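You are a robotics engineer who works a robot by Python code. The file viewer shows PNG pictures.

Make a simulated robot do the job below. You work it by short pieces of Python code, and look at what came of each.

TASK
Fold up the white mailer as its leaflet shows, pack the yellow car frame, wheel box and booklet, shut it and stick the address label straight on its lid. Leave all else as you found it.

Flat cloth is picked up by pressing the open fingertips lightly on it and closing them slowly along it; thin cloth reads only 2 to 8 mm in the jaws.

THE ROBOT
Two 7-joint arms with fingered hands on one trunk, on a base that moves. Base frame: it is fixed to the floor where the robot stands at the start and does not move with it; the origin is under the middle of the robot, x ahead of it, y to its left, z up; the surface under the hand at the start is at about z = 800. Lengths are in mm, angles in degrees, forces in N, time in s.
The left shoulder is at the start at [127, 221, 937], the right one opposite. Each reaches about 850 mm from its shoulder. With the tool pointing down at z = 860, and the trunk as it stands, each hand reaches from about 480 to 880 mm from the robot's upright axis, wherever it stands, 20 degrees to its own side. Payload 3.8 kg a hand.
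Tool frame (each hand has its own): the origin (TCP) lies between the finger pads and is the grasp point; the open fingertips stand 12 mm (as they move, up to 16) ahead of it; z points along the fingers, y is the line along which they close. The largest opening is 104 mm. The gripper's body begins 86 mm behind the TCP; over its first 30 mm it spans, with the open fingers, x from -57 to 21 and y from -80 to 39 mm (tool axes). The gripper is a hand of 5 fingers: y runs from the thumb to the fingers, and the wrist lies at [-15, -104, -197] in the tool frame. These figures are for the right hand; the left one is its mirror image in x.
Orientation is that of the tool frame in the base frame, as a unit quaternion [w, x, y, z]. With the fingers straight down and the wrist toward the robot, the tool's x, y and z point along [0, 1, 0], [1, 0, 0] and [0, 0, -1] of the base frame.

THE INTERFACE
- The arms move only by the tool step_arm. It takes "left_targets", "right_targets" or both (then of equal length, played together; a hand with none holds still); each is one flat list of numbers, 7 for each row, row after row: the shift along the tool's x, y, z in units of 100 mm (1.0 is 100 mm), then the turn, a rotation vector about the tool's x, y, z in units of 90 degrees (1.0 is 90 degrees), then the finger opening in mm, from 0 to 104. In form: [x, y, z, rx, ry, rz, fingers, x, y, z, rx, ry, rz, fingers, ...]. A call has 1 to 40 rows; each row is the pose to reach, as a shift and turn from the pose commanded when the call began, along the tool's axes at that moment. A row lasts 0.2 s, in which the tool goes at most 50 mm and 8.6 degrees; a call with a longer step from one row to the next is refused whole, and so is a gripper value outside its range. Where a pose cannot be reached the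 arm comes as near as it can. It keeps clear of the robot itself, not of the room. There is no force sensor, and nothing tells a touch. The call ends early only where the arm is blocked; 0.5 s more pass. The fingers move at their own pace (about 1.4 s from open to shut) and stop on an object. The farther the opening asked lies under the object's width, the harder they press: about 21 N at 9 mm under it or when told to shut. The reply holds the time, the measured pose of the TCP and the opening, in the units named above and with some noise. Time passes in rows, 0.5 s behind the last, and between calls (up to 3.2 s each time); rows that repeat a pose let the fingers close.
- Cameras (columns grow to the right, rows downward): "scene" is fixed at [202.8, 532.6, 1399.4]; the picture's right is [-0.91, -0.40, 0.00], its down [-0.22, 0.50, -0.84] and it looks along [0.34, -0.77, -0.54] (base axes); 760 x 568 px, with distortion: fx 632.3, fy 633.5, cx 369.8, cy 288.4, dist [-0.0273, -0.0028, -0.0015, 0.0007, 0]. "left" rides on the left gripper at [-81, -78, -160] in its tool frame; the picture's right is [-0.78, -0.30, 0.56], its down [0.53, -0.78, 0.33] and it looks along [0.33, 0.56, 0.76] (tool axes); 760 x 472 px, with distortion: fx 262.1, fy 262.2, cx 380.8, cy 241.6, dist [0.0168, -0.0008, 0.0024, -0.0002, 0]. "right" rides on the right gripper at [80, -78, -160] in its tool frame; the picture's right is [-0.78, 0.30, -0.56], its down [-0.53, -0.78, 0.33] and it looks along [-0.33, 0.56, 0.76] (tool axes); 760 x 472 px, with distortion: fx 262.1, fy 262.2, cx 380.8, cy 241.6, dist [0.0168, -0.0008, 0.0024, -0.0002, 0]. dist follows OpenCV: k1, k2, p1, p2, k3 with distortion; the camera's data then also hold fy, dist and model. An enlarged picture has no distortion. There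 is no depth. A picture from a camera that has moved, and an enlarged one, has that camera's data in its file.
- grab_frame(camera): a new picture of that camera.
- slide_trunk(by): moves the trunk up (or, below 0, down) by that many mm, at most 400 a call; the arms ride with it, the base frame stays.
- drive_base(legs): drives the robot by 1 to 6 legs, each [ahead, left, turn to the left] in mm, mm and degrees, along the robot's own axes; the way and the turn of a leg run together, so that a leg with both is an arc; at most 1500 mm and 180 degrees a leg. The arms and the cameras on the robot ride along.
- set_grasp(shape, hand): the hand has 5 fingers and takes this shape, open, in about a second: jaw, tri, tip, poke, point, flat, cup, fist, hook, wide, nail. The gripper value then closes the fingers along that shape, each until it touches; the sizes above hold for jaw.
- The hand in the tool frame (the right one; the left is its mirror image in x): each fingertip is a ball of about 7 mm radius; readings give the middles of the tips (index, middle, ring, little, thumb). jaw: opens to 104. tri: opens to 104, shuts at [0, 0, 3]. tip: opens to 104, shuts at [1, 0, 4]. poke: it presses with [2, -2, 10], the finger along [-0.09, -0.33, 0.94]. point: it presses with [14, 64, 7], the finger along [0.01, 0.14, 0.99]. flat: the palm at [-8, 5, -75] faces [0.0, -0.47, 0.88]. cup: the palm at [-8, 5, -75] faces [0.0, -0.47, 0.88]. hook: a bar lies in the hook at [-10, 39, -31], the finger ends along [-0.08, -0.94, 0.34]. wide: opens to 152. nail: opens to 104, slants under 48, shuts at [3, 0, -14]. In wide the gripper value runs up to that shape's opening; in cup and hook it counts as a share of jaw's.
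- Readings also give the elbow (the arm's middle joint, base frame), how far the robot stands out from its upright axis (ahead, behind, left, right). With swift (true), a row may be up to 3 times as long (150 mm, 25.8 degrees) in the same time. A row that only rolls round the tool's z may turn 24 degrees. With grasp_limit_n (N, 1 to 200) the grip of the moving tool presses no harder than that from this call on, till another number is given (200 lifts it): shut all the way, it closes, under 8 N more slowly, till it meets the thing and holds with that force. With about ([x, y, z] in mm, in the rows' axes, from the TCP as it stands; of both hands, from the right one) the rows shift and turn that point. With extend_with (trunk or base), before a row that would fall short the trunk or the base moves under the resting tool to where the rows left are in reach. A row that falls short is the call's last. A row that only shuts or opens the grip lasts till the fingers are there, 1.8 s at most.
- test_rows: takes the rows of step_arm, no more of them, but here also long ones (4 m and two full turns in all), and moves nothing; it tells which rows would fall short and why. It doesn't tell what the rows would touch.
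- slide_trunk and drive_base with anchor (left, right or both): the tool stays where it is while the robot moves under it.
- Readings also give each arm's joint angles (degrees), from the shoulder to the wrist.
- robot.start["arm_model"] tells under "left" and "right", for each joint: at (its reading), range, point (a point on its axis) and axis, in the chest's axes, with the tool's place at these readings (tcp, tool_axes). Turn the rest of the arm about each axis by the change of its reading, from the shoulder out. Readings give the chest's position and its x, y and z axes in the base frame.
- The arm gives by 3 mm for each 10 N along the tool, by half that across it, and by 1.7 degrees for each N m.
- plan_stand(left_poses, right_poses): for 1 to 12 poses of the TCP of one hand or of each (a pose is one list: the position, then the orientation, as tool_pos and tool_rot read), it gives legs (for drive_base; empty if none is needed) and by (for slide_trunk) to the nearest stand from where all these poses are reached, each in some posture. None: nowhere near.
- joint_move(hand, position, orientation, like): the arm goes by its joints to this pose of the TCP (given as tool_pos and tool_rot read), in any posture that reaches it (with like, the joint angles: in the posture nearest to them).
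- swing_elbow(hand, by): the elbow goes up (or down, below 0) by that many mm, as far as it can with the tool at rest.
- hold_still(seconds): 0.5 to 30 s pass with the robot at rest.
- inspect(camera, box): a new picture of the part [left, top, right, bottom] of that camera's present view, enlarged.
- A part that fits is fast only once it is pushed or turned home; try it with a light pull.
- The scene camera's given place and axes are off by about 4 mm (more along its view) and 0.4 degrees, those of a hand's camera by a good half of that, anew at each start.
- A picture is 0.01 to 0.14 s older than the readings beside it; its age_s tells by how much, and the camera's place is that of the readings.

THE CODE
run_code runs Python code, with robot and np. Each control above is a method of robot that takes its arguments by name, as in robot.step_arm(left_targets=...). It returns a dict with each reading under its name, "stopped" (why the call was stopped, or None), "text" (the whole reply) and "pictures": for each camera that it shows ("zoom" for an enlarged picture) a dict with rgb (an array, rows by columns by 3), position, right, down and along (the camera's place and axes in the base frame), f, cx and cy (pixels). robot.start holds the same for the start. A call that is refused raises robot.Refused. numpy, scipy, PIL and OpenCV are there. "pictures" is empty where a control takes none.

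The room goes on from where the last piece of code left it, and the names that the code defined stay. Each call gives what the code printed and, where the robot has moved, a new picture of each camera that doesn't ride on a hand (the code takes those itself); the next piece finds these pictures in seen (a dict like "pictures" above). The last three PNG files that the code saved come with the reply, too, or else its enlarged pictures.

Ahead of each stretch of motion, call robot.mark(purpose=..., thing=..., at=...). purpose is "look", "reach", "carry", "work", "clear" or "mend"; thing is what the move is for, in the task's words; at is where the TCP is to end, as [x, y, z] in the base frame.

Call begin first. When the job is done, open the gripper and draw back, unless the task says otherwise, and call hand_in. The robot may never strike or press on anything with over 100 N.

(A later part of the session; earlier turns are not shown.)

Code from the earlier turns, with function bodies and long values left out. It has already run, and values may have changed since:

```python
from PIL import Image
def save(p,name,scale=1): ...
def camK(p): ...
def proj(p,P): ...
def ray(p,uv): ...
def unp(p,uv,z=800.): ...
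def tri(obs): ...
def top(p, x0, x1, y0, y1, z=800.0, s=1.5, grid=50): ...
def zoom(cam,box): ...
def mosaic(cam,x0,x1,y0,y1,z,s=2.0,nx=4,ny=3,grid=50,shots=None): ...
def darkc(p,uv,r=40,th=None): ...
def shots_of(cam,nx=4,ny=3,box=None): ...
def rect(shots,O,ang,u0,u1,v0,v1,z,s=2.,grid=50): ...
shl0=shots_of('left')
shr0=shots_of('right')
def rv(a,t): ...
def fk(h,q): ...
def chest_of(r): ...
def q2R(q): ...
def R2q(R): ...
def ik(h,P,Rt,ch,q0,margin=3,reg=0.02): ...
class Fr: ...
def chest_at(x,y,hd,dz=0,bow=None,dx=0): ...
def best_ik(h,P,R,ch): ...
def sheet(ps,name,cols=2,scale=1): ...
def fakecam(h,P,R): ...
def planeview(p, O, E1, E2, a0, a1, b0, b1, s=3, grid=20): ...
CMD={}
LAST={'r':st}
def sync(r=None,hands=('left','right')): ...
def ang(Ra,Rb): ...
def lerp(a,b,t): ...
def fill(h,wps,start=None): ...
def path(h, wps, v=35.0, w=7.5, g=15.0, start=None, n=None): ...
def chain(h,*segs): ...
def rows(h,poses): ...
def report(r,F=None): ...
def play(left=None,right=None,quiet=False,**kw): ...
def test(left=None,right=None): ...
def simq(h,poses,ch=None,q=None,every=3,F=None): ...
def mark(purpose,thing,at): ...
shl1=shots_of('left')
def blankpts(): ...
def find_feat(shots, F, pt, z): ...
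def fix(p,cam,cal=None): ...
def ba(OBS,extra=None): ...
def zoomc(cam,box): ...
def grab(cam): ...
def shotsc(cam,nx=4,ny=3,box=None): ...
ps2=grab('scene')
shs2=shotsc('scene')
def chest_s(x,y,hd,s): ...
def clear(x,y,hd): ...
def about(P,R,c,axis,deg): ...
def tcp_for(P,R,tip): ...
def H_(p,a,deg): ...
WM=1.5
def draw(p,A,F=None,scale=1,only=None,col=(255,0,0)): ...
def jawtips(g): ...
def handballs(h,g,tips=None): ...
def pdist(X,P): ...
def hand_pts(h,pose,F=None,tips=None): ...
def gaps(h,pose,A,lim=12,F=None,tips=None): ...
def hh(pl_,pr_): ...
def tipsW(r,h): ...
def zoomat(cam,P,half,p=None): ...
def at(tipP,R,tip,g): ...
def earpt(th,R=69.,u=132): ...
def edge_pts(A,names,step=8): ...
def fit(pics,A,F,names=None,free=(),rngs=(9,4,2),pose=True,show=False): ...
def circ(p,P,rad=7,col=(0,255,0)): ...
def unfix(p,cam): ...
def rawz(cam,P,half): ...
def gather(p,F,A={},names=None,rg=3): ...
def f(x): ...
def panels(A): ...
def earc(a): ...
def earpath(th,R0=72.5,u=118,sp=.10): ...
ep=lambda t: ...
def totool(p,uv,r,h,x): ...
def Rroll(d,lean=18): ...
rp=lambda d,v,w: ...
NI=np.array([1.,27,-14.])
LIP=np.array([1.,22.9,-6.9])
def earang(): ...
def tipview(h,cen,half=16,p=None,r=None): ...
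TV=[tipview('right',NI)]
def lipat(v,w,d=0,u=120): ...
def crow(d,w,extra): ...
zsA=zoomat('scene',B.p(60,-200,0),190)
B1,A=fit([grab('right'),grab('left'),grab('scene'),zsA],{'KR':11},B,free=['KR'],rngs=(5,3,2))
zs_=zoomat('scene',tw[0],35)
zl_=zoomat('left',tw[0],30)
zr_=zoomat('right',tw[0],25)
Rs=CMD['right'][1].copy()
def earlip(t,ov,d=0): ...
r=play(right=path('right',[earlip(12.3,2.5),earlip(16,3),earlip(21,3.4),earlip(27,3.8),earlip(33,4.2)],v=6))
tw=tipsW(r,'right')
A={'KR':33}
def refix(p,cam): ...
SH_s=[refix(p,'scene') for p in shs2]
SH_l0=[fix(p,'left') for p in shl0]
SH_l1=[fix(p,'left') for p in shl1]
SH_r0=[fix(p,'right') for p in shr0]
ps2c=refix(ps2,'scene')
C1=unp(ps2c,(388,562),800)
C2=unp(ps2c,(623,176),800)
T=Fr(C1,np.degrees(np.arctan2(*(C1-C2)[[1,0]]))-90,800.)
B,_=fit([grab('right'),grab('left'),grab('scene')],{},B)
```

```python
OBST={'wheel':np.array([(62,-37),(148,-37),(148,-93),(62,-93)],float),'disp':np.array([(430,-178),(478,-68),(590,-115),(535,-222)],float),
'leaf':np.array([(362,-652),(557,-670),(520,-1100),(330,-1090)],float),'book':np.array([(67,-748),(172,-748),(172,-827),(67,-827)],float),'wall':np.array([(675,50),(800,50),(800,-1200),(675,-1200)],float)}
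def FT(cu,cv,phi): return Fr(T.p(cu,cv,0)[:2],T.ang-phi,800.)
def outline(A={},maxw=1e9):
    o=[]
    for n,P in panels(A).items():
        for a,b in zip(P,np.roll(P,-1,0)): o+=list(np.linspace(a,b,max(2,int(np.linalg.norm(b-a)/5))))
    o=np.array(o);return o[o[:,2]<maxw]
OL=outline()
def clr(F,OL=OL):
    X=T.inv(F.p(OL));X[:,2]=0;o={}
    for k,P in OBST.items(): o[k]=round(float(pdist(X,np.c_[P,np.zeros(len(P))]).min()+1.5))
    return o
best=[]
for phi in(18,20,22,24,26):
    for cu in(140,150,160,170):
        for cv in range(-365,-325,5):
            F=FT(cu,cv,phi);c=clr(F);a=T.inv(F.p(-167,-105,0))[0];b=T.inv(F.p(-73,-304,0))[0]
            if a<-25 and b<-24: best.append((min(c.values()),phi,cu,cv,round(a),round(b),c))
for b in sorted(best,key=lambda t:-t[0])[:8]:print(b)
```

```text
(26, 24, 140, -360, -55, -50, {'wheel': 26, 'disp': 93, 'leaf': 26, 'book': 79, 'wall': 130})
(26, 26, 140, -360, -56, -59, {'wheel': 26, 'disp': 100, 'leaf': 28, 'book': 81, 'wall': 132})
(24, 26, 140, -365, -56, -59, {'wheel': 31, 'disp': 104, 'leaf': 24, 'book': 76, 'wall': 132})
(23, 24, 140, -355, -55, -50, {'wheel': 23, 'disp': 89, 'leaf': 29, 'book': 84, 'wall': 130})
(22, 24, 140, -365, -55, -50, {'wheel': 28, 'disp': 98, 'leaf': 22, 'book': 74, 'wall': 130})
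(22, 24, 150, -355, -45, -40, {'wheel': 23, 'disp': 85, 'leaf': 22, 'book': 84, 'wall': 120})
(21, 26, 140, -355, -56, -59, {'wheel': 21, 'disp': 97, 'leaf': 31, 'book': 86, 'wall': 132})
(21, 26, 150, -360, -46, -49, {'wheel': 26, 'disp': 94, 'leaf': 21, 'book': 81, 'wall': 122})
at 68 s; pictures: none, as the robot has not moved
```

```python
c0=np.r_[T.inv(B.O)[:2],T.ang-B.ang];c1=np.array([148,-357,24.5]);cm_=np.array([215,-330,24.])
for seg in((c0,c1),(c0,cm_),(cm_,c1)):
    print([ (lambda c:(c['wheel'],c['leaf'],c['disp']))(clr(FT(*(seg[0]+(seg[1]-seg[0])*t)))) for t in np.linspace(0,1,7)])
B2=FT(*c1);r=LAST['r'];ch=chest_of(r);rx=r['robot x, y, heading'];print(B2.inv([rx[0],rx[1],800]),B2.ang,rx)
TH=lambda g:np.array([0,-8-g/2,2.5])
def chk(F,ch,lst):
    for h,tip,P,o,g in lst:
        R=F.ori(*o);p=tcp_for(F.p(P),R,tip);q,e,a,el=best_ik(h,p,R,ch);print(' ',h,P,o,q.round().astype(int).tolist(),round(e,1),round(a,1),F.inv(el).round())
lst=[('right',TH(50),(-160,-100,-10),(y,25),50) for y in(30,45,60)]+[('right',TH(50),(-85,-100,85),(y,0),50) for y in(30,45)]+[('right',TH(50),(-30,-100,70),(30,-10),50),
('left',(0,0,3),(25,55,10),(-90,0),104),('left',(0,0,3),(-85,-40,60),(-10,0),20),('left',(0,0,3),(-85,-40,60),(-10,30),20)]
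chk(B2,ch,lst)
for back in(70,120):
    p=np.array([rx[0],rx[1],0])-back*B2.R[:,0];ch2=chest_s(p[0],p[1],-29,150);print(back,p.round());chk(B2,ch2,lst)
```

```text
[(31, 49, 0), (19, 41, 12), (6, 32, 27), (1, 23, 42), (6, 15, 56), (15, 16, 72), (24, 22, 90)]
[(31, 49, 0), (26, 46, 3), (20, 44, 9), (15, 41, 14), (9, 38, 20), (6, 35, 26), (4, 33, 31)]
[(4, 33, 31), (2, 27, 40), (6, 21, 49), (11, 15, 58), (15, 12, 69), (20, 17, 79), (24, 22, 90)]
[-481.34997878  -20.78944786    0.        ] -30.79029279546795 [28.7, 20.1, -26.5]
  right (-160, -100, -10) (30, 25) [-27, 35, -17, 141, -2, -28, 20] 33.1 5.0 [-521. -404.  108.]
  right (-160, -100, -10) (45, 25) [-17, 59, -20, 141, -161, 23, -160] 19.8 4.0 [-434. -486.  166.]
  right (-160, -100, -10) (60, 25) [-7, 70, -25, 141, 47, -19, -2] 4.2 1.0 [-393. -508.  207.]
  right (-85, -100, 85) (30, 0) [54, 54, -51, 137, 46, -81, 44] 0.0 0.0 [-245. -448.  196.]
  right (-85, -100, 85) (45, 0) [52, 55, -48, 135, 55, -74, 26] 0.0 0.0 [-251. -452.  194.]
  right (-30, -100, 70) (30, -10) [61, 44, -55, 118, 53, -85, 34] 0.0 0.0 [-206. -409.  192.]
  left (25, 55, 10) (-90, 0) [72, 35, -69, 86, 96, -68, -52] 0.0 0.0 [-219.  363.  209.]
  left (-85, -40, 60) (-10, 0) [20, -6, -44, 126, -16, -104, 23] 0.0 0.0 [-364.  160.   40.]
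  left (-85, -40, 60) (-10, 30) [22, 21, -64, 135, -33, -79, 52] 0.0 0.0 [-375.  289.   46.]
70 [-31.  56.   0.]
  right (-160, -100, -10) (30, 25) [23, 61, -54, 139, -5, -45, 60] 0.0 0.0 [-425. -483.  166.]
  right (-160, -100, -10) (45, 25) [27, 66, -53, 135, 14, -28, 41] 0.0 0.0 [-421. -496.  191.]
  right (-160, -100, -10) (60, 25) [1, 39, -15, 129, 63, -48, -31] 0.0 0.0 [-492. -417.   84.]
  right (-85, -100, 85) (30, 0) [61, 45, -54, 120, 49, -77, 34] 0.0 0.0 [-296. -423.  192.]
  right (-85, -100, 85) (45, 0) [60, 45, -52, 118, -122, 73, -164] 0.0 0.0 [-299. -424.  190.]
  right (-30, -100, 70) (30, -10) [69, 35, -58, 99, -125, 81, -155] 0.0 0.0 [-256. -379.  202.]
  left (25, 55, 10) (-90, 0) [75, 26, -66, 66, 97, -72, -62] 0.0 0.0 [-251.  314.  214.]
  left (-85, -40, 60) (-10, 0) [28, -8, -35, 115, -11, -100, 20] 0.0 0.0 [-389.  147.   53.]
  left (-85, -40, 60) (-10, 30) [26, 19, -55, 127, -25, -74, 49] 0.0 0.0 [-407.  278.   51.]
120 [-74.  82.   0.]
  right (-160, -100, -10) (30, 25) [31, 57, -54, 130, 3, -43, 54] 0.0 0.0 [-450. -470.  159.]
  right (-160, -100, -10) (45, 25) [37, 62, -57, 126, 26, -27, 33] 0.0 0.0 [-442. -483.  185.]
  right (-160, -100, -10) (60, 25) [10, 34, -17, 120, 65, -52, -35] 0.0 0.0 [-502. -394.   71.]
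  right (-85, -100, 85) (30, 0) [65, 40, -54, 109, 50, -75, 28] 0.0 0.0 [-327. -404.  195.]
  right (-85, -100, 85) (45, 0) [53, 31, -38, 106, 52, -81, 3] 0.0 0.0 [-339. -369.  145.]
  right (-30, -100, 70) (30, -10) [62, 21, -41, 85, 43, -87, 10] 0.0 0.0 [-299. -318.  166.]
  left (25, 55, 10) (-90, 0) [80, 13, -63, 40, 96, -76, -74] 0.0 0.0 [-275.  252.  232.]
  left (-85, -40, 60) (-10, 0) [34, -11, -31, 105, -9, -96, 18] 0.0 0.0 [-411.  138.   69.]
  left (-85, -40, 60) (-10, 30) [31, 16, -51, 119, -20, -69, 47] 0.0 0.0 [-434.  265.   57.]
at 68 s; pictures: none, as the robot has not moved
```

```python
from scipy.optimize import minimize
OL2=OL[::2]
def clrf(c):
    X=T.inv(FT(*c).p(OL2));X[:,2]=0
    return np.array([pdist(X,np.c_[OBST[k],np.zeros(4)]).min()+1.5 for k in('wheel','leaf','disp')])
c1=np.array([148,-357,24.])
def cost(x):
    W_=[c0,np.r_[230,x[0],x[1]],np.r_[190,x[2],x[3]],c1];m=[]
    for k,(a,b) in enumerate(zip(W_,W_[1:])):
        for t in np.linspace(0,1,5):
            c=clrf(a+(b-a)*t);m.append(min(c[:2]));m.append(c[2]+(25*(1-t) if k==0 else 0))
    return -min(m)+.05*abs(x[1]-26)+.05*abs(x[3]-24)
s=minimize(cost,[-335,25,-350,23],method='Nelder-Mead',options=dict(maxfev=150,initial_simplex=np.array([-335,25,-350,23])+np.r_[np.zeros((1,4)),np.diag([6,2,6,2.])]));print(s.x,s.fun)
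WP=[c0,np.r_[230,s.x[0],s.x[1]],np.r_[190,s.x[2],s.x[3]],c1];B2=FT(*c1)
def holdL(F,u=25,v=55,w=7.5,yaw=-90,pitch=0,roll=0,g=104): return (F.p(u,v,w),F.ori(yaw,pitch,roll),g)
pL=chain('left',([(CMD['left'][0]+[0,0,22],None,80),holdL(B,w=30)],dict(v=20,w=6)),([holdL(B,w=8.5)],dict(v=7)))
pR=path('right',[(B.p(90,-215,95),B.ori(-55,-20),40),(B.p(-40,-230,110),B.ori(0,0),50),(B.p(-120,-200,100),B.ori(35,15),50)],v=30,w=8)
print(len(pL),len(pR));test(left=pL,right=pR);simq('right',pR,every=4)
print([hh(pL[min(i,len(pL)-1)],pR[i])[0] for i in range(0,len(pR),2)])
```

```text
[-346.85749105   21.82512726 -342.16014572   19.43303433] -14.631507981889685
10 16
right hand would fall short: row 16 (row 16: joint 4 at its end (1 is at the shoulder); short by 10.0 mm and 4.0 degrees; the last pose is in reach with the trunk moved by 50.0 mm; with extend_with the robot looks for a place from which the rows are in reach)
left fingertips at the last pose, as now bent (base frame): [[590.0, -169.0, 805.0], [604.0, -178.0, 805.0], [618.0, -187.0, 809.0], [628.0, -198.0, 822.0], [642.0, -102.0, 806.0]]
right fingertips at the last pose, as now bent (base frame): [[379.0, -266.0, 921.0], [341.0, -277.0, 945.0], [336.0, -293.0, 952.0], [334.0, -304.0, 958.0], [326.0, -267.0, 908.0]]
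0 [75, 17, -49, 62, 46, -99, 106] 0.0 0.0 [-196. -387.  216.]
4 [77, 27, -57, 81, 43, -107, 90] 0.0 0.0 [-200. -433.  229.]
8 [71, 43, -59, 112, 42, -99, 76] 0.0 0.0 [-237. -507.  222.]
12 [64, 59, -59, 135, 40, -80, 63] 0.0 0.0 [-291. -573.  233.]
14 [57, 66, -57, 141, 38, -65, 54] 3.6 0.8 [-323. -597.  238.]
15 [47, 67, -48, 141, 41, -59, 43] 12.1 2.7 [-339. -601.  224.]
[108, 150, 174, 191, 211, 214, 205, 205]
at 68 s; pictures: scene
```

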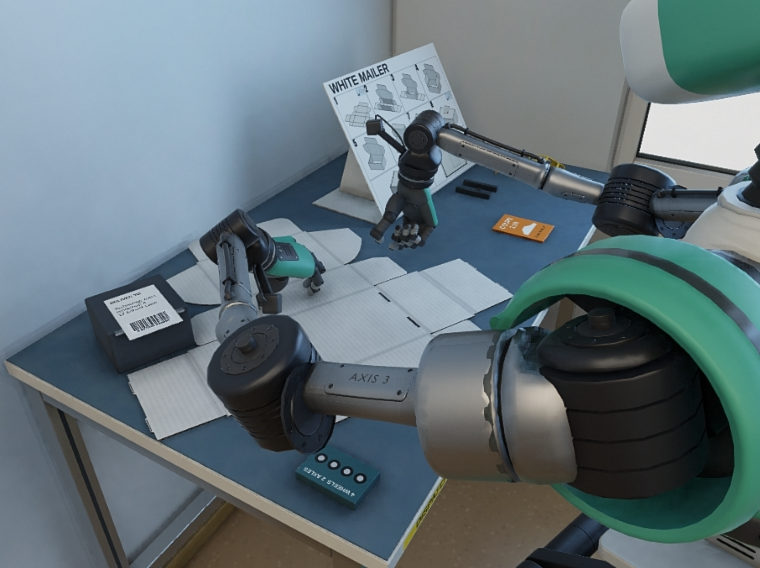

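```python
WP=[c0,np.array([230,-345,22.5]),np.array([190,-344,21]),np.array([148,-350,21.5])];B2=FT(*WP[-1])
print([[int(clrf(a+(b-a)*t).min()) for t in np.linspace(0,1,5)] for a,b in zip(WP,WP[1:])])
pR=path('right',[(B.p(90,-215,95),B.ori(-55,-20),40),(B.p(0,-230,110),B.ori(-5,0),50),(B.p(-60,-210,100),B.ori(35,15),50)],v=30,w=8)
mark('reach','white mailer',holdL(B,w=8.5)[0])
r=play(left=pL,right=pR);print(B.inv(tipsW(r,'left')).round(1))
B,_=fit([grab('right'),grab('left'),grab('scene')],{},B)
hl=(B.inv(CMD['left'][0]),B.R.T@CMD['left'][1])
def carry(F): return (F.p(hl[0]),F.R@hl[1],CMD['left'][2])
mark('carry','white mailer',carry(B2)[0])
r=play(left=path('left',[carry(FT(*WP[1]))],v=12,w=3))
Bx,_=fit([grab('right'),grab('left'),grab('scene')],{},FT(*WP[1]),rngs=(15,9,4,2));print(T.inv(Bx.O),T.ang-Bx.ang,clr(Bx))
sheet([draw(grab(c),{},Bx) for c in('left','right','scene')],'z1.png')
```

```text
[[0, 6, 16, 22, 22], [22, 15, 14, 14, 14], [14, 16, 17, 18, 18]]
left uvw [24.  52.8 14. ] err [-1.  -2.2  5.5] ang 0.9 open 98.8 q [78, 28, -68, 55, 105, -78, -78] elb [-283.  228.  229.]
right uvw [ -62.1 -209.6  100.4] err [-2.1  0.4  0.4] ang 0.5 open 49.9 q [60, 69, -59, 134, 42, -52, 44] elb [-326. -605.  248.]
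[[ 17.7  -6.7  11.9]
 [ 35.1  -6.1  11.6]
 [ 51.3  -6.   15. ]
 [ 66.5  -3.8  34. ]
 [ 23.7 112.4  10.6]]
fit n 393 med 0.46 shift [0.5 0.4] ang -33.83 (-0.05) {}
left uvw [12.   6.5 12.6] err [-0.1 -0.9  4.1] ang 0.8 open 99.2 q [78, 30, -71, 66, 103, -70, -65] elb [-288.  234.  227.]
right uvw [ -61.8 -210.3  100.2] err [-1.5  0.3  0.2] ang 0.2 open 49.9 q [60, 69, -59, 134, 42, -52, 44] elb [-328. -601.  245.]
fit n 374 med 0.47 shift [11.5 47.8] ang -33.83 (-5.04) {}
[ 258.96586034 -305.20990019    0.        ] 27.54334522146852 {'wheel': 32, 'disp': 0, 'leaf': 49, 'book': 139, 'wall': 16}
at 73 s; pictures: scene, z1.png
```

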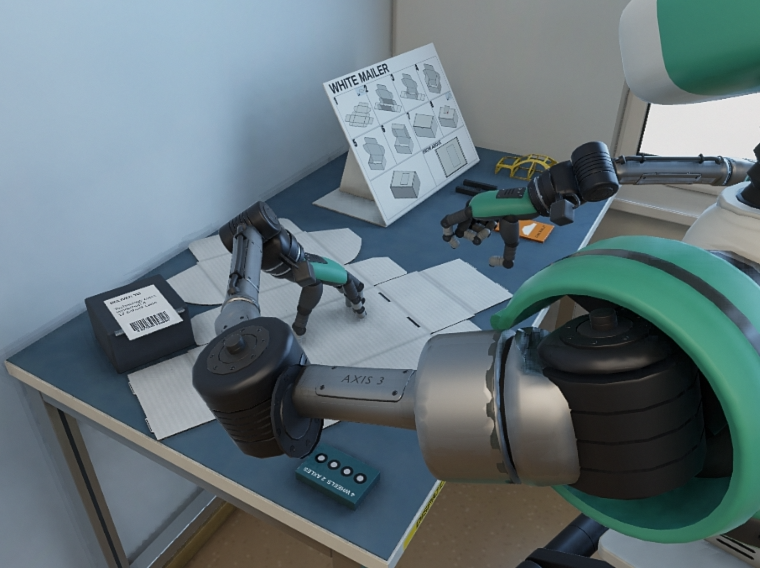

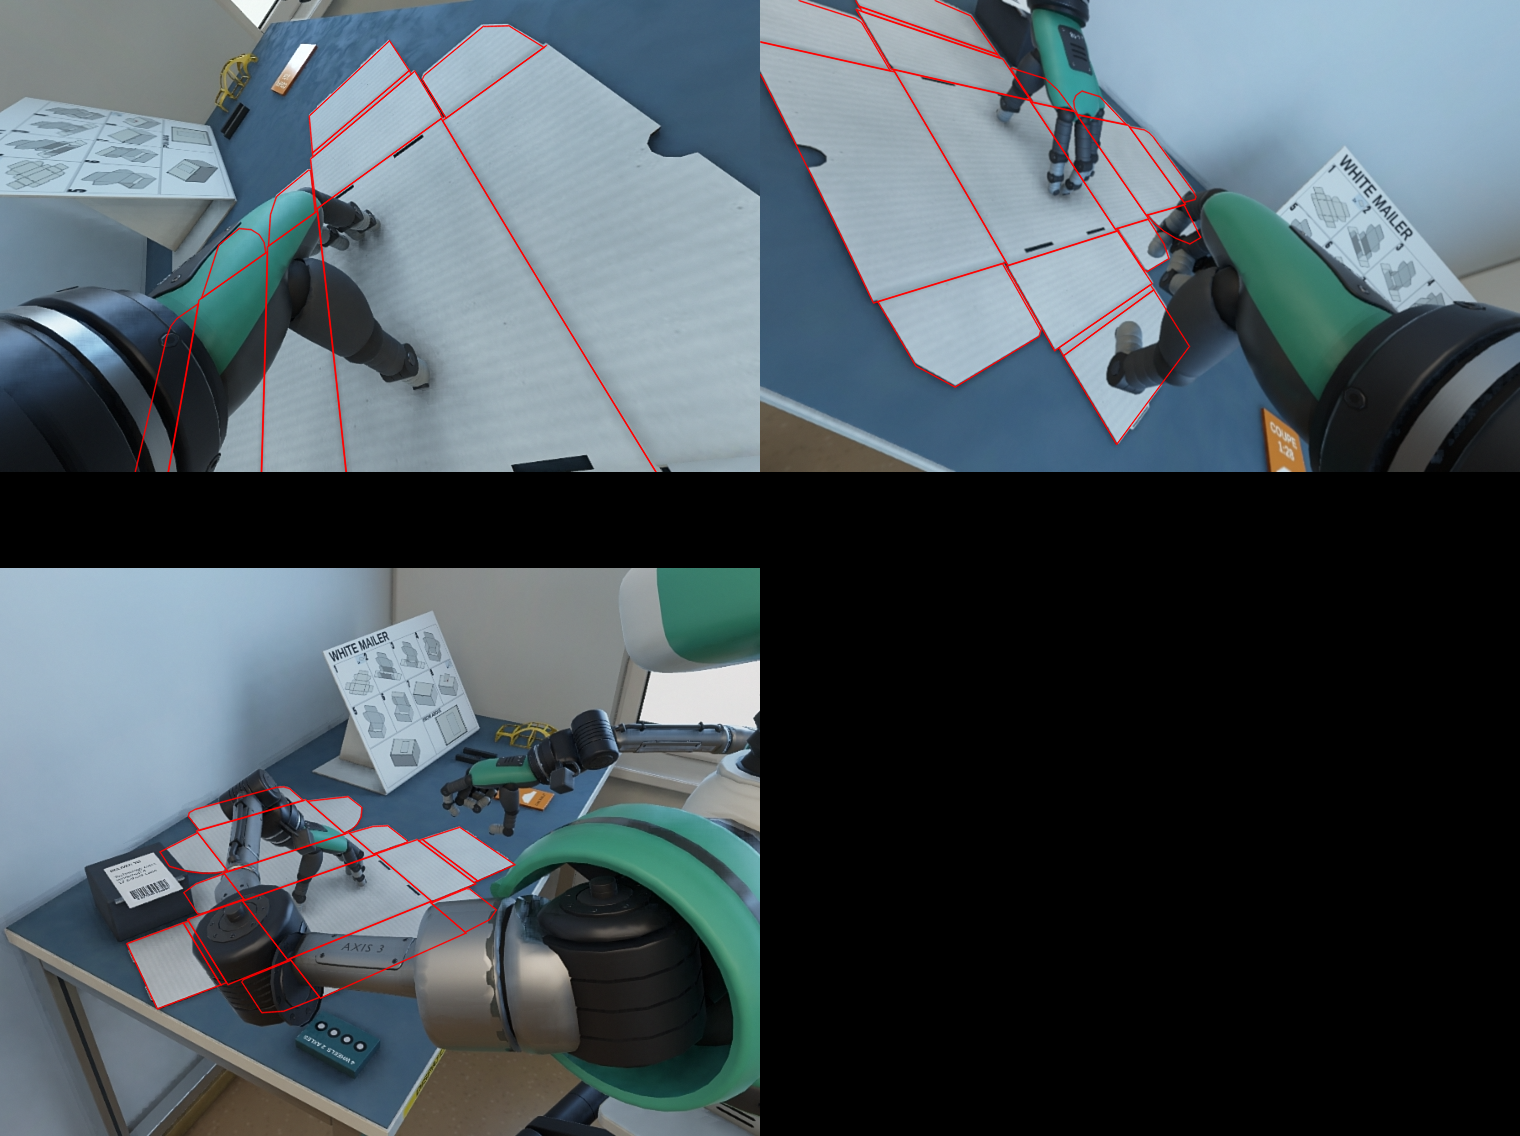

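```python
B=Bx
# centre of the blank's area
def area_c(P):
    x,y=P[:,0],P[:,1];x1,y1=np.roll(x,-1),np.roll(y,-1);cr=x*y1-x1*y;a=cr.sum()/2;return abs(a),np.array([((x+x1)*cr).sum(),((y+y1)*cr).sum()])/(6*a)
ac=[area_c(P) for P in panels({}).values()];COM=sum(a*c for a,c in ac)/sum(a for a,c in ac);print(COM,sum(a for a,c in ac))
gx=np.array([(u,v,WM*1.004) for u in range(-165,405,15) for v in range(-300,301,15)],float)
ins=np.zeros(len(gx),bool)
for P in panels({}).values(): ins|=pdist(gx,P)<-1.4
GX=gx[ins,:2]
def simpush(c,cp,pts):
    # quasi-static pivot push; c=(cu,cv,phi); cp contact in blank; pts = T-frame targets of the contact
    F=FT(*c);out=[]
    for tgt in pts:
        for k in range(12):
            cur=F.p(cp[0],cp[1],0);d=(T.p(tgt[0],tgt[1],0)-cur)/(12-k);db=(d@F.R)[:2];rr=GX-cp
            w=minimize(lambda w:np.hypot(db[0]-w[0]*rr[:,1]/1e3,db[1]+w[0]*rr[:,0]/1e3).sum(),[0.],method='Nelder-Mead',options=dict(initial_simplex=[[0],[5]])).x[0]/1e3
            a=F.ang+np.degrees(w);O=cur+d-rv([0,0,1],np.radians(a))@np.r_[cp,0];F=Fr(O[:2],a,800.);cc=np.r_[T.inv(F.O)[:2],T.ang-a]
            if k%3==2: out.append((cc.round(1).tolist(),clrf(cc).round().tolist()))
    return out
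cp=np.array([171.3,137.]);c0=np.r_[T.inv(B.O)[:2],T.ang-B.ang];s0=T.inv(B.p(*cp,0))[:2];print(s0)
for pts in([s0+(-55,-30),s0+(-115,-42)],[s0+(-50,-38),s0+(-112,-48)]):
    for o in simpush(c0,cp,pts):print(o)
    print()
```

```text
[8.27897735e+01 4.01895019e-15] 231732.79824000003
[ 474.20240816 -262.94977146]
([245.2, -312.7, 27.6], [24.0, 40.0, 10.0])
([231.5, -320.1, 27.6], [16.0, 31.0, 23.0])
([217.7, -327.6, 27.6], [9.0, 23.0, 36.0])
([203.9, -335.1, 27.6], [8.0, 14.0, 49.0])
([189.6, -341.4, 26.7], [7.0, 9.0, 59.0])
([175.4, -347.9, 25.7], [14.0, 11.0, 69.0])
([161.3, -354.6, 24.8], [21.0, 15.0, 80.0])
([147.2, -361.4, 23.7], [29.0, 19.0, 91.0])

([246.1, -312.9, 28.0], [26.0, 38.0, 10.0])
([233.3, -320.4, 28.5], [21.0, 28.0, 23.0])
([220.4, -327.9, 29.1], [15.0, 18.0, 29.0])
([207.5, -335.2, 29.7], [14.0, 7.0, 35.0])
([192.6, -341.2, 28.7], [8.0, 9.0, 51.0])
([177.8, -347.3, 27.8], [12.0, 12.0, 67.0])
([163.1, -353.6, 26.8], [19.0, 17.0, 82.0])
([148.4, -360.1, 25.7], [26.0, 22.0, 94.0])
at 73 s; pictures: none, as the robot has not moved
```

```python
def simfast(c,cp,pts):
    F=FT(*c);out=[]
    rr=GX-cp;ws=np.linspace(-.03,.03,121)
    for tgt in pts:
        for k in range(4):
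            cur=F.p(cp[0],cp[1],0);d=(T.p(tgt[0],tgt[1],0)-cur)/(4-k);db=(d@F.R)[:2]
            w=ws[np.hypot(db[0]-ws[:,None]*rr[:,1],db[1]+ws[:,None]*rr[:,0]).sum(1).argmin()]
            a=F.ang+np.degrees(w);O=cur+d-rv([0,0,1],np.radians(a))@np.r_[cp,0];F=Fr(O[:2],a,800.);cc=np.r_[T.inv(F.O)[:2],T.ang-a];out.append(np.r_[cc,clrf(cc)])
    return np.array(out)
res=[]
for a in(-10,-18,-25):
    for b in(-25,-32,-38):
        o=simfast(c0,cp,[s0+(-35,a),s0+(-70,b),s0+(-113,-36)]);res.append((o[:,3:5].min().round(1),a,b,o[-1].round(1)))
for x in sorted(res,key=lambda t:-t[0])[:4]:print(x)
Rth=B.ori(-45,17,8);THo=np.array([0,-59,2.])
def dispgap(pose):
    X,Rr,N=hand_pts('left',pose,T);D=np.c_[OBST['disp'],np.zeros(4)];Y=X.copy();Y[:,2]=0;dh=pdist(Y,D)+1.5;return round(float((np.hypot(dh,np.maximum(X[:,2]-95,0))-Rr).min()))
pa=at((176,153,6.8),Rth,THo,104);print(dispgap(pa),gaps('left',pa,{}))
pL=chain('left',([(CMD['left'][0]+[0,0,25],None,104),at((176,153,28),Rth,THo,104)],dict(v=28,w=7)),([pa],dict(v=8)))
test(left=pL);simq('left',pL);print([dispgap(p) for p in pL])
```

```text
(np.float64(6.9), -25, -38, array([ 149.6, -356.6,   23.4,   24.7,   20.3,   84.2]))
(np.float64(6.8), -18, -38, array([ 149.9, -357.6,   23.1,   26.1,   18.9,   83.8]))
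(np.float64(5.9), -10, -38, array([ 149.9, -358. ,   23. ,   26.5,   18.6,   83.7]))
(np.float64(5.7), -25, -32, array([ 149.8, -357.5,   23.2,   26. ,   19.1,   83.9]))
17 {'th-KL': 3, 'th-WL': 2, 'th-table': -1}
left hand would fall short: row 9, 10, 11, 12, 13 (row 9: the arm is stretched; short by 15.0 mm and 3.0 degrees; the last pose is in reach with the trunk moved by -150.0 mm; with extend_with the robot looks for a place from which the rows are in reach)
left fingertips at the last pose, as now bent (base frame): [[815.0, -253.0, 840.0], [832.0, -251.0, 842.0], [846.0, -244.0, 847.0], [858.0, -234.0, 867.0], [798.0, -139.0, 808.0]]
0 [80, 30, -71, 67, 103, -72, -63] 0.0 0.0 [-287.  236.  236.]
3 [80, 27, -68, 54, 103, -65, -64] 0.0 0.0 [-279.  225.  238.]
6 [82, 20, -64, 35, 105, -57, -69] 0.0 0.0 [-260.  191.  246.]
8 [87, 9, -60, 11, 108, -52, -78] 4.4 1.2 [-240.  141.  267.]
9 [86, 9, -58, 11, 108, -46, -77] 10.8 2.8 [-241.  142.  265.]
10 [85, 9, -58, 11, 108, -46, -77] 11.6 3.0 [-241.  142.  262.]
11 [85, 9, -57, 11, 107, -45, -78] 12.5 3.2 [-242.  141.  259.]
12 [84, 9, -56, 11, 107, -44, -78] 13.4 3.3 [-243.  141.  255.]
[122, 110, 96, 82, 69, 60, 52, 46, 41, 37, 30, 24, 17]
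at 73 s; pictures: scene
```

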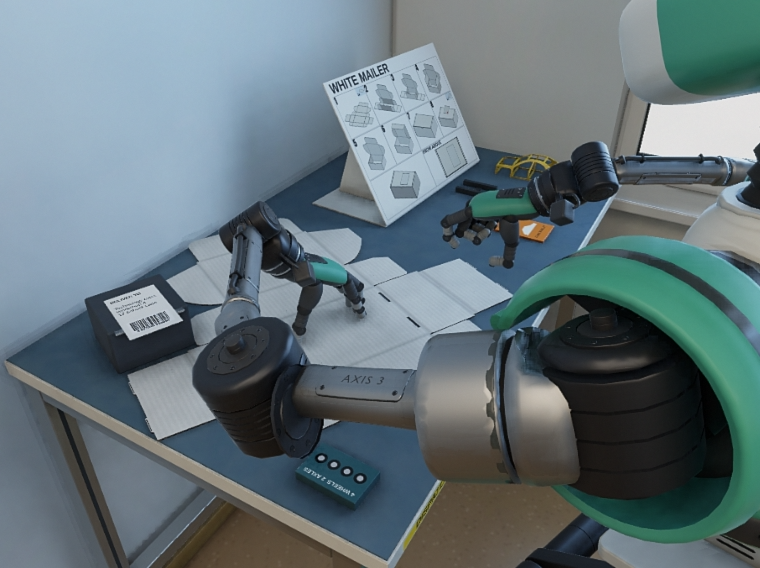

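```python
Rth=B.ori(-40,20,22)
pa=at((176,153,6.6),Rth,THo,104);print(dispgap(pa),gaps('left',pa,{}))
pL=chain('left',([(CMD['left'][0]+[0,0,25],None,104),at((176,153,28),Rth,THo,104)],dict(v=28,w=7)),([pa],dict(v=8)))
t=test(left=pL)
if t.startswith('every'):
    mark('reach','white mailer',pa[0])
    r=play(left=pL);tl=tipsW(r,'left');print(B.inv(tl).round(1)[4])
    sheet([draw(circ(zoomat(c,tl[4],h),tl[4]),{}) for c,h in(('left',35),('scene',60),('right',50))],'z1.png')
```

```text
23 {'th-KL': 3, 'th-WL': 2, 'th-table': -2}
every row is in reach
left fingertips at the last pose, as now bent (base frame): [[825.0, -249.0, 845.0], [840.0, -245.0, 850.0], [852.0, -236.0, 859.0], [856.0, -224.0, 880.0], [798.0, -139.0, 808.0]]
left uvw [216.2 115.6  30.4] err [-1.3 -1.6  1.9] ang 0.2 open 99.3 q [77, 22, -66, 40, 89, -25, -51] elb [-271.  198.  223.]
right uvw [ -60.7 -210.2   99.9] err [-0.6 -0.1 -0.1] ang 0.4 open 49.9 q [60, 69, -59, 134, 42, -52, 44] elb [-328. -602.  248.]
[174.4 153.3   9.9]
at 76 s; pictures: scene, z1.png
```

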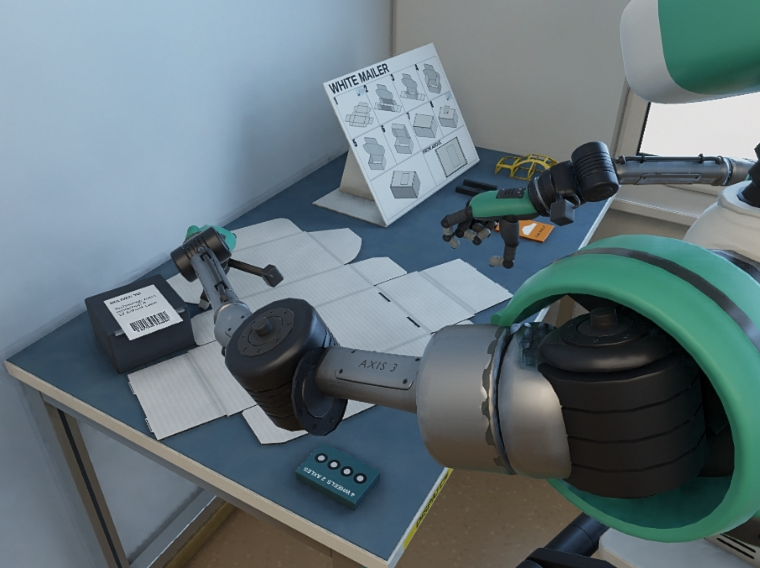

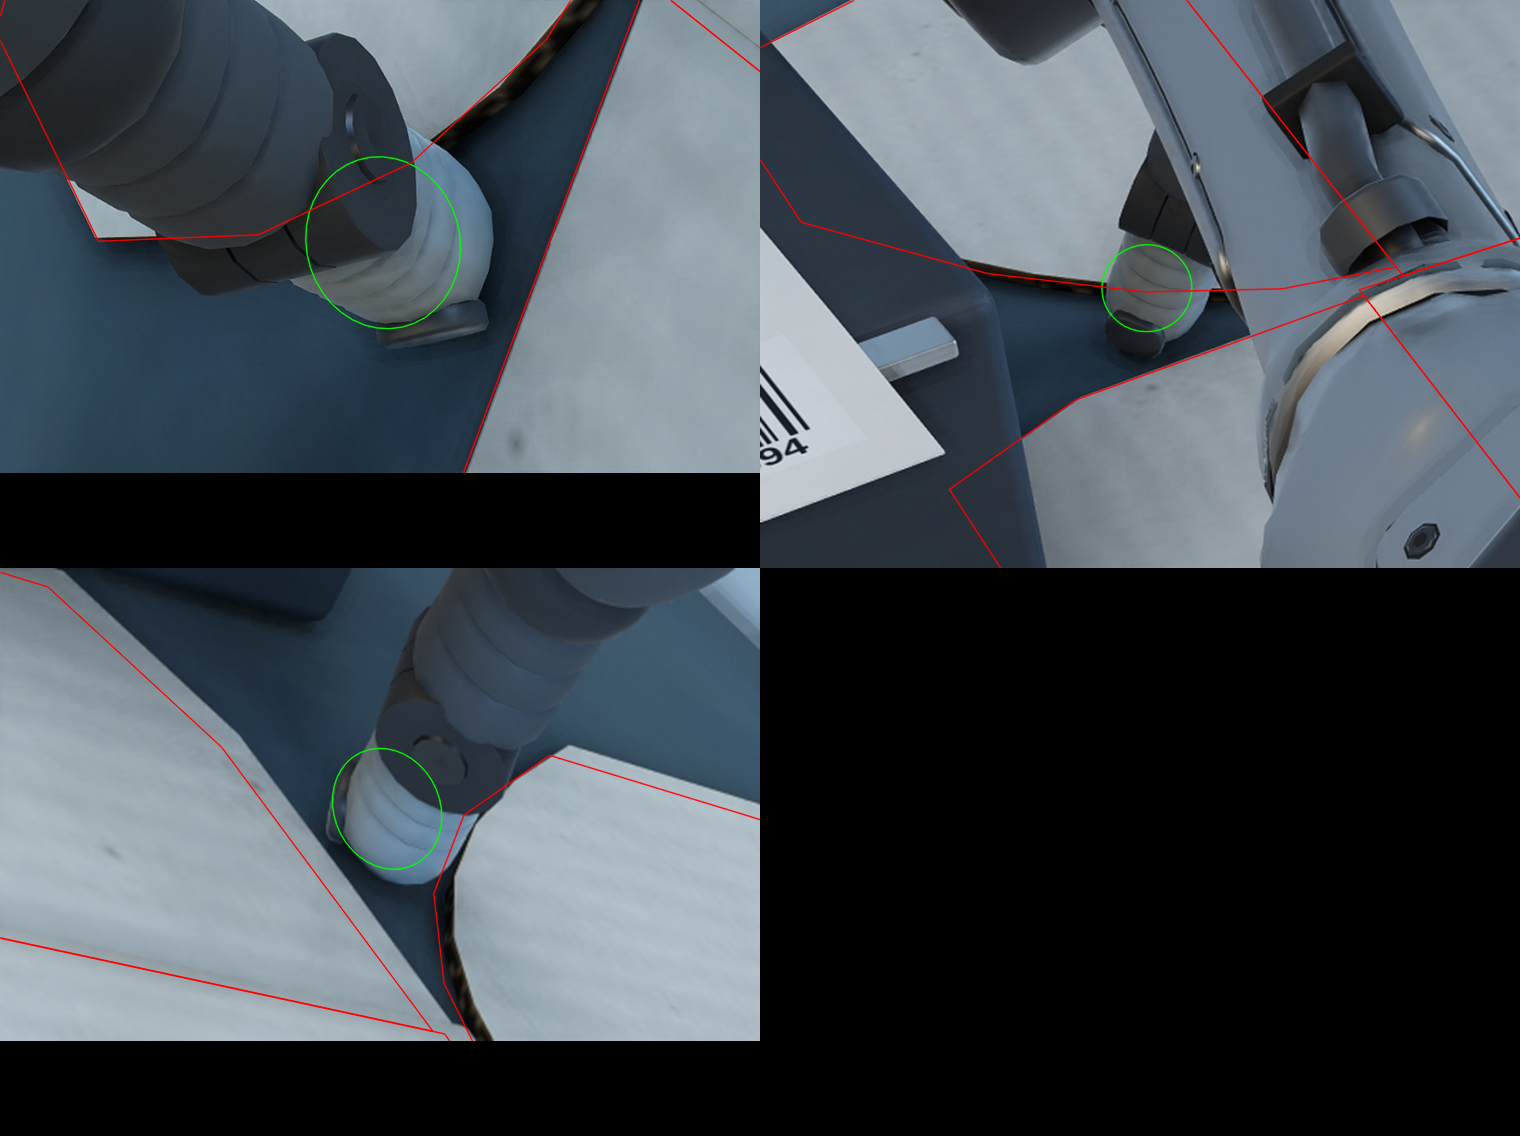

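```python
def thT(t,w=7.3): return (tcp_for(T.p(t[0],t[1],w),Rth,THo),Rth,104)
mark('carry','white mailer',thT(s0+(-113,-36))[0])
r=play(left=chain('left',([at((171.3,137,7.3),Rth,THo,104)],dict(v=8)),([thT(s0+(-35,-22)),thT(s0+(-62,-35))],dict(v=13))))
o=simfast(c0,cp,[s0+(-35,-22),s0+(-62,-35)]);print(o[-1].round(1))
Bx,_=fit([grab('right'),grab('left'),grab('scene')],{},FT(*o[-1,:3]),rngs=(15,9,4,2));print(T.inv(Bx.O),T.ang-Bx.ang,clr(Bx),Bx.inv(tipsW(r,'left')[4]))
sheet([draw(grab(c),{},Bx) for c in('left','right','scene')],'z1.png')
```

```text
left uvw [172.   39.5  30.5] err [-2.  -2.   1.3] ang 0.4 open 103.9 q [76, 29, -74, 66, 52, -25, -5] elb [-288.  230.  216.]
right uvw [ -60.3 -209.9   99.6] err [-0.2  0.1 -0.4] ang 0.1 open 49.9 q [60, 69, -59, 134, 42, -52, 44] elb [-325. -601.  250.]
[ 196.7 -338.9   27.9    8.     8.4   52.9]
fit n 355 med 0.90 shift [ 1.6 11.9] ang -32.90 (+1.27) {}
[ 203.69122808 -329.19428195    0.        ] 26.613262052826165 {'wheel': 3, 'disp': 41, 'leaf': 23, 'book': 113, 'wall': 70} [171.46783186 120.54190814   8.47980221]
at 79 s; pictures: scene, z1.png
```

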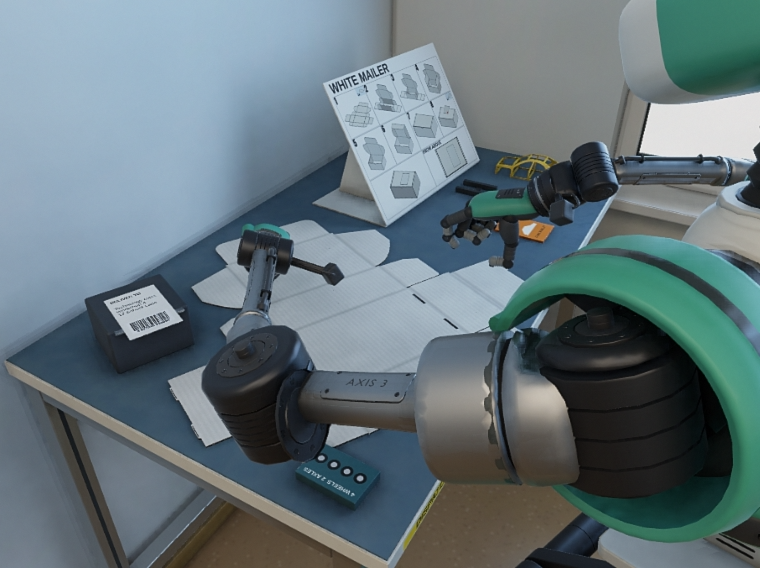

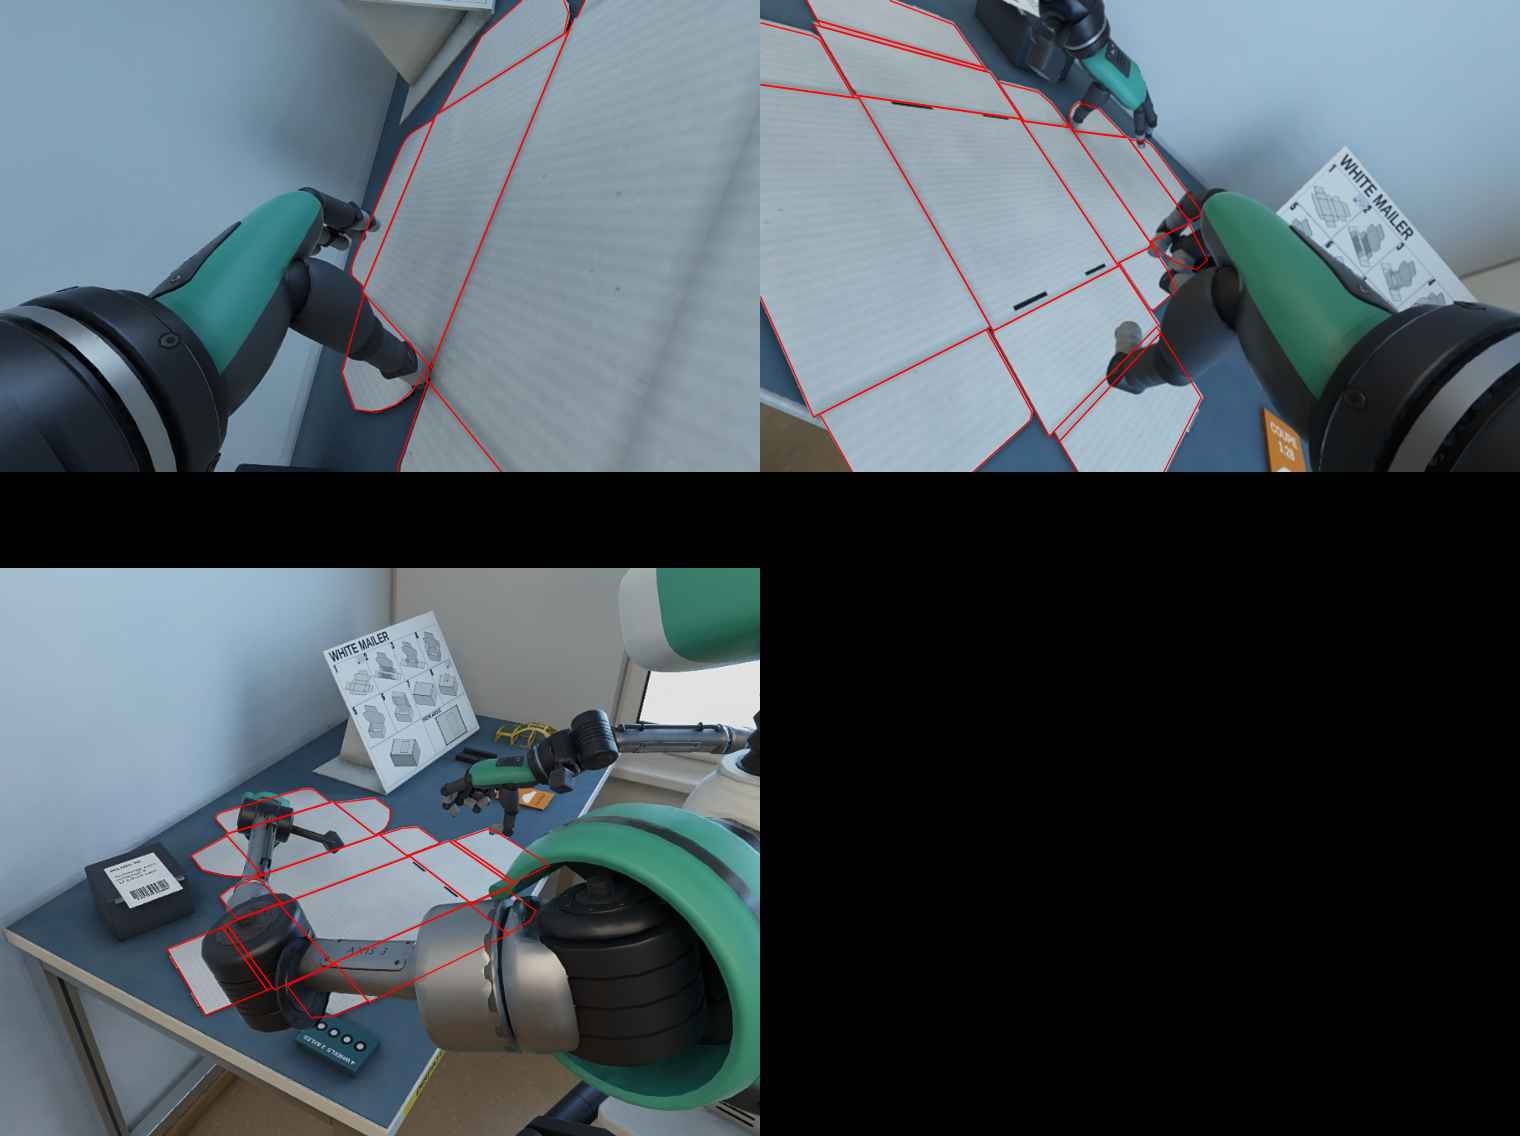

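```python
B=Bx;tl=tipsW(LAST['r'],'left')
sheet([draw(circ(zoomat(c,tl[4],h),tl[4]),{}) for c,h in(('left',30),('right',35))]+[draw(zoomat('scene',T.p(140,-90,0),70),{})],'z1.png')
c0=np.r_[T.inv(B.O)[:2],T.ang-B.ang];cp=np.array([171.,122.]);s1=T.inv(tl[4])[:2];sc=T.inv(CMD['left'][0]+Rth@THo)[:2];print(s1,sc)
for pts in([s1+(-8,-14),s1+(-56,-16)],[s1+(-12,-14),s1+(-58,-14)],[s1+(-10,-18),s1+(-55,-20)]):
    print(simfast(c0,cp,pts).round(1))
```

```text
[ 410.99082274 -298.23548614] [ 412.20240816 -297.94977146]
[[ 201.4 -331.3   27.1    4.2   19.    45.4]
 [ 199.1 -333.4   27.6    5.8   15.1   49.4]
 [ 196.8 -335.5   28.1    7.5   11.2   53.3]
 [ 194.5 -337.5   28.6    8.2    9.4   51.9]
 [ 182.9 -341.2   27.7    5.5   14.1   64.2]
 [ 171.3 -344.9   26.8    9.9   17.3   70.6]
 [ 159.9 -348.7   25.9   14.4   21.9   78.5]
 [ 148.5 -352.6   25.    19.2   25.8   87.5]]
[[ 200.4 -331.5   27.     4.4   18.9   45.9]
 [ 197.1 -333.8   27.5    6.    14.9   50.5]
 [ 193.8 -336.2   27.9    4.6   11.3   55. ]
 [ 190.6 -338.5   28.3    3.9   10.9   56.4]
 [ 179.5 -341.8   27.4    6.3   15.7   65.5]
 [ 168.5 -345.2   26.5   10.5   18.5   71.6]
 [ 157.6 -348.7   25.5   14.9   22.7   79.3]
 [ 146.8 -352.4   24.5   19.4   26.8   85.8]]
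[[ 200.8 -331.8   27.2    4.5   18.    46.4]
 [ 197.9 -334.4   27.9    6.5   13.    51.5]
 [ 195.1 -337.    28.5    8.4    9.6   52. ]
 [ 192.2 -339.5   29.1    8.7   11.4   50.3]
 [ 181.3 -342.9   28.4    6.7   14.    63. ]
 [ 170.4 -346.3   27.6   10.7   18.5   74. ]
 [ 159.6 -349.8   26.7   14.9   21.8   81. ]
 [ 148.9 -353.4   25.9   19.2   26.1   89.2]]
at 79 s; pictures: z1.png
```

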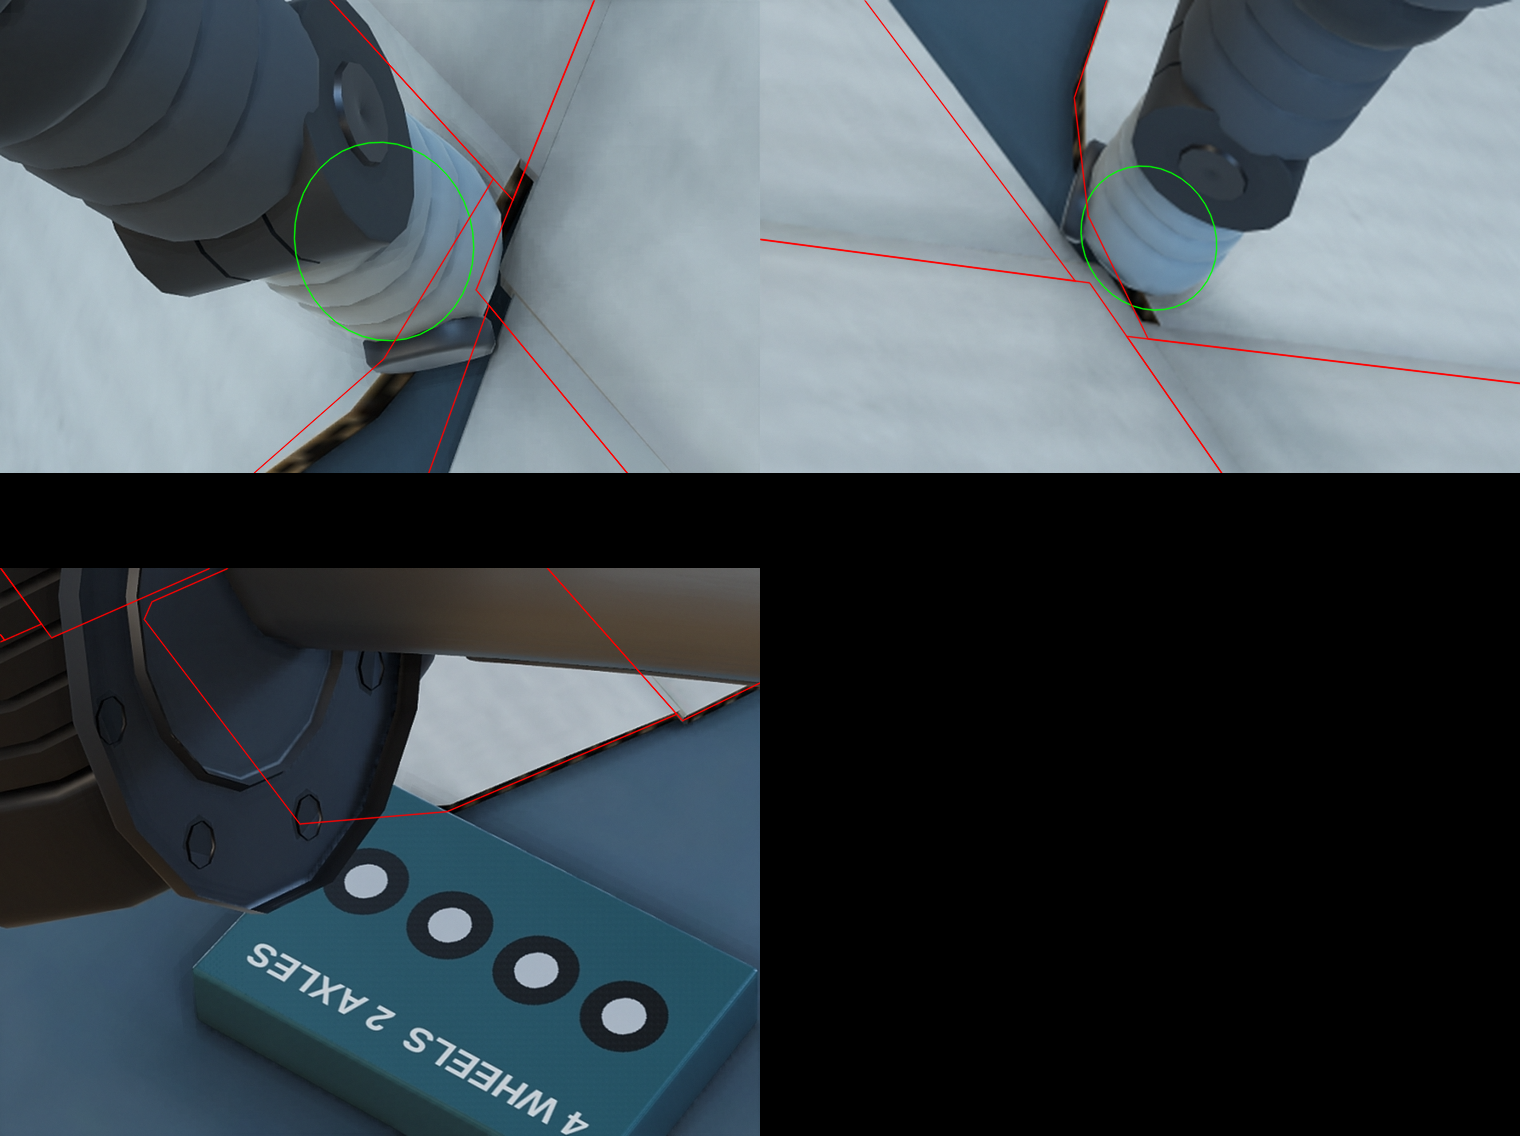

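```python
r=play(left=path('left',[thT(sc+(-10,-17),7),thT(sc+(-57,-18),7)],v=12))
o=simfast(c0,cp,[s1+(-10,-17),s1+(-57,-18)]);print(o[-1].round(1))
Bx,_=fit([grab('right'),grab('left'),grab('scene')],{},FT(*o[-1,:3]),rngs=(15,9,4,2));print(T.inv(Bx.O),T.ang-Bx.ang,clr(Bx),Bx.inv(tipsW(r,'left')[4]))
sheet([draw(grab(c),{},Bx) for c in('left','right','scene')],'z1.png')
```

```text
left uvw [168.8  42.9  30.6] err [-1.6 -0.3  1.7] ang 0.2 open 97.8 q [69, 31, -70, 80, 34, -33, 10] elb [-264.  286.  192.]
right uvw [ -25.  -162.6   99.6] err [-0.3  0.2 -0.4] ang 0.1 open 49.9 q [60, 69, -59, 134, 42, -52, 44] elb [-296. -550.  250.]
[ 147.2 -353.3   25.4   19.5   26.6   89.5]
fit n 305 med 0.69 shift [-0.   1.3] ang -31.49 (+0.15) {}
[ 147.77824631 -352.0382925     0.        ] 25.199804284585714 {'wheel': 18, 'disp': 88, 'leaf': 27, 'book': 88, 'wall': 123} [171.86527252 118.96055657   8.98238118]
at 81 s; pictures: scene, z1.png
```

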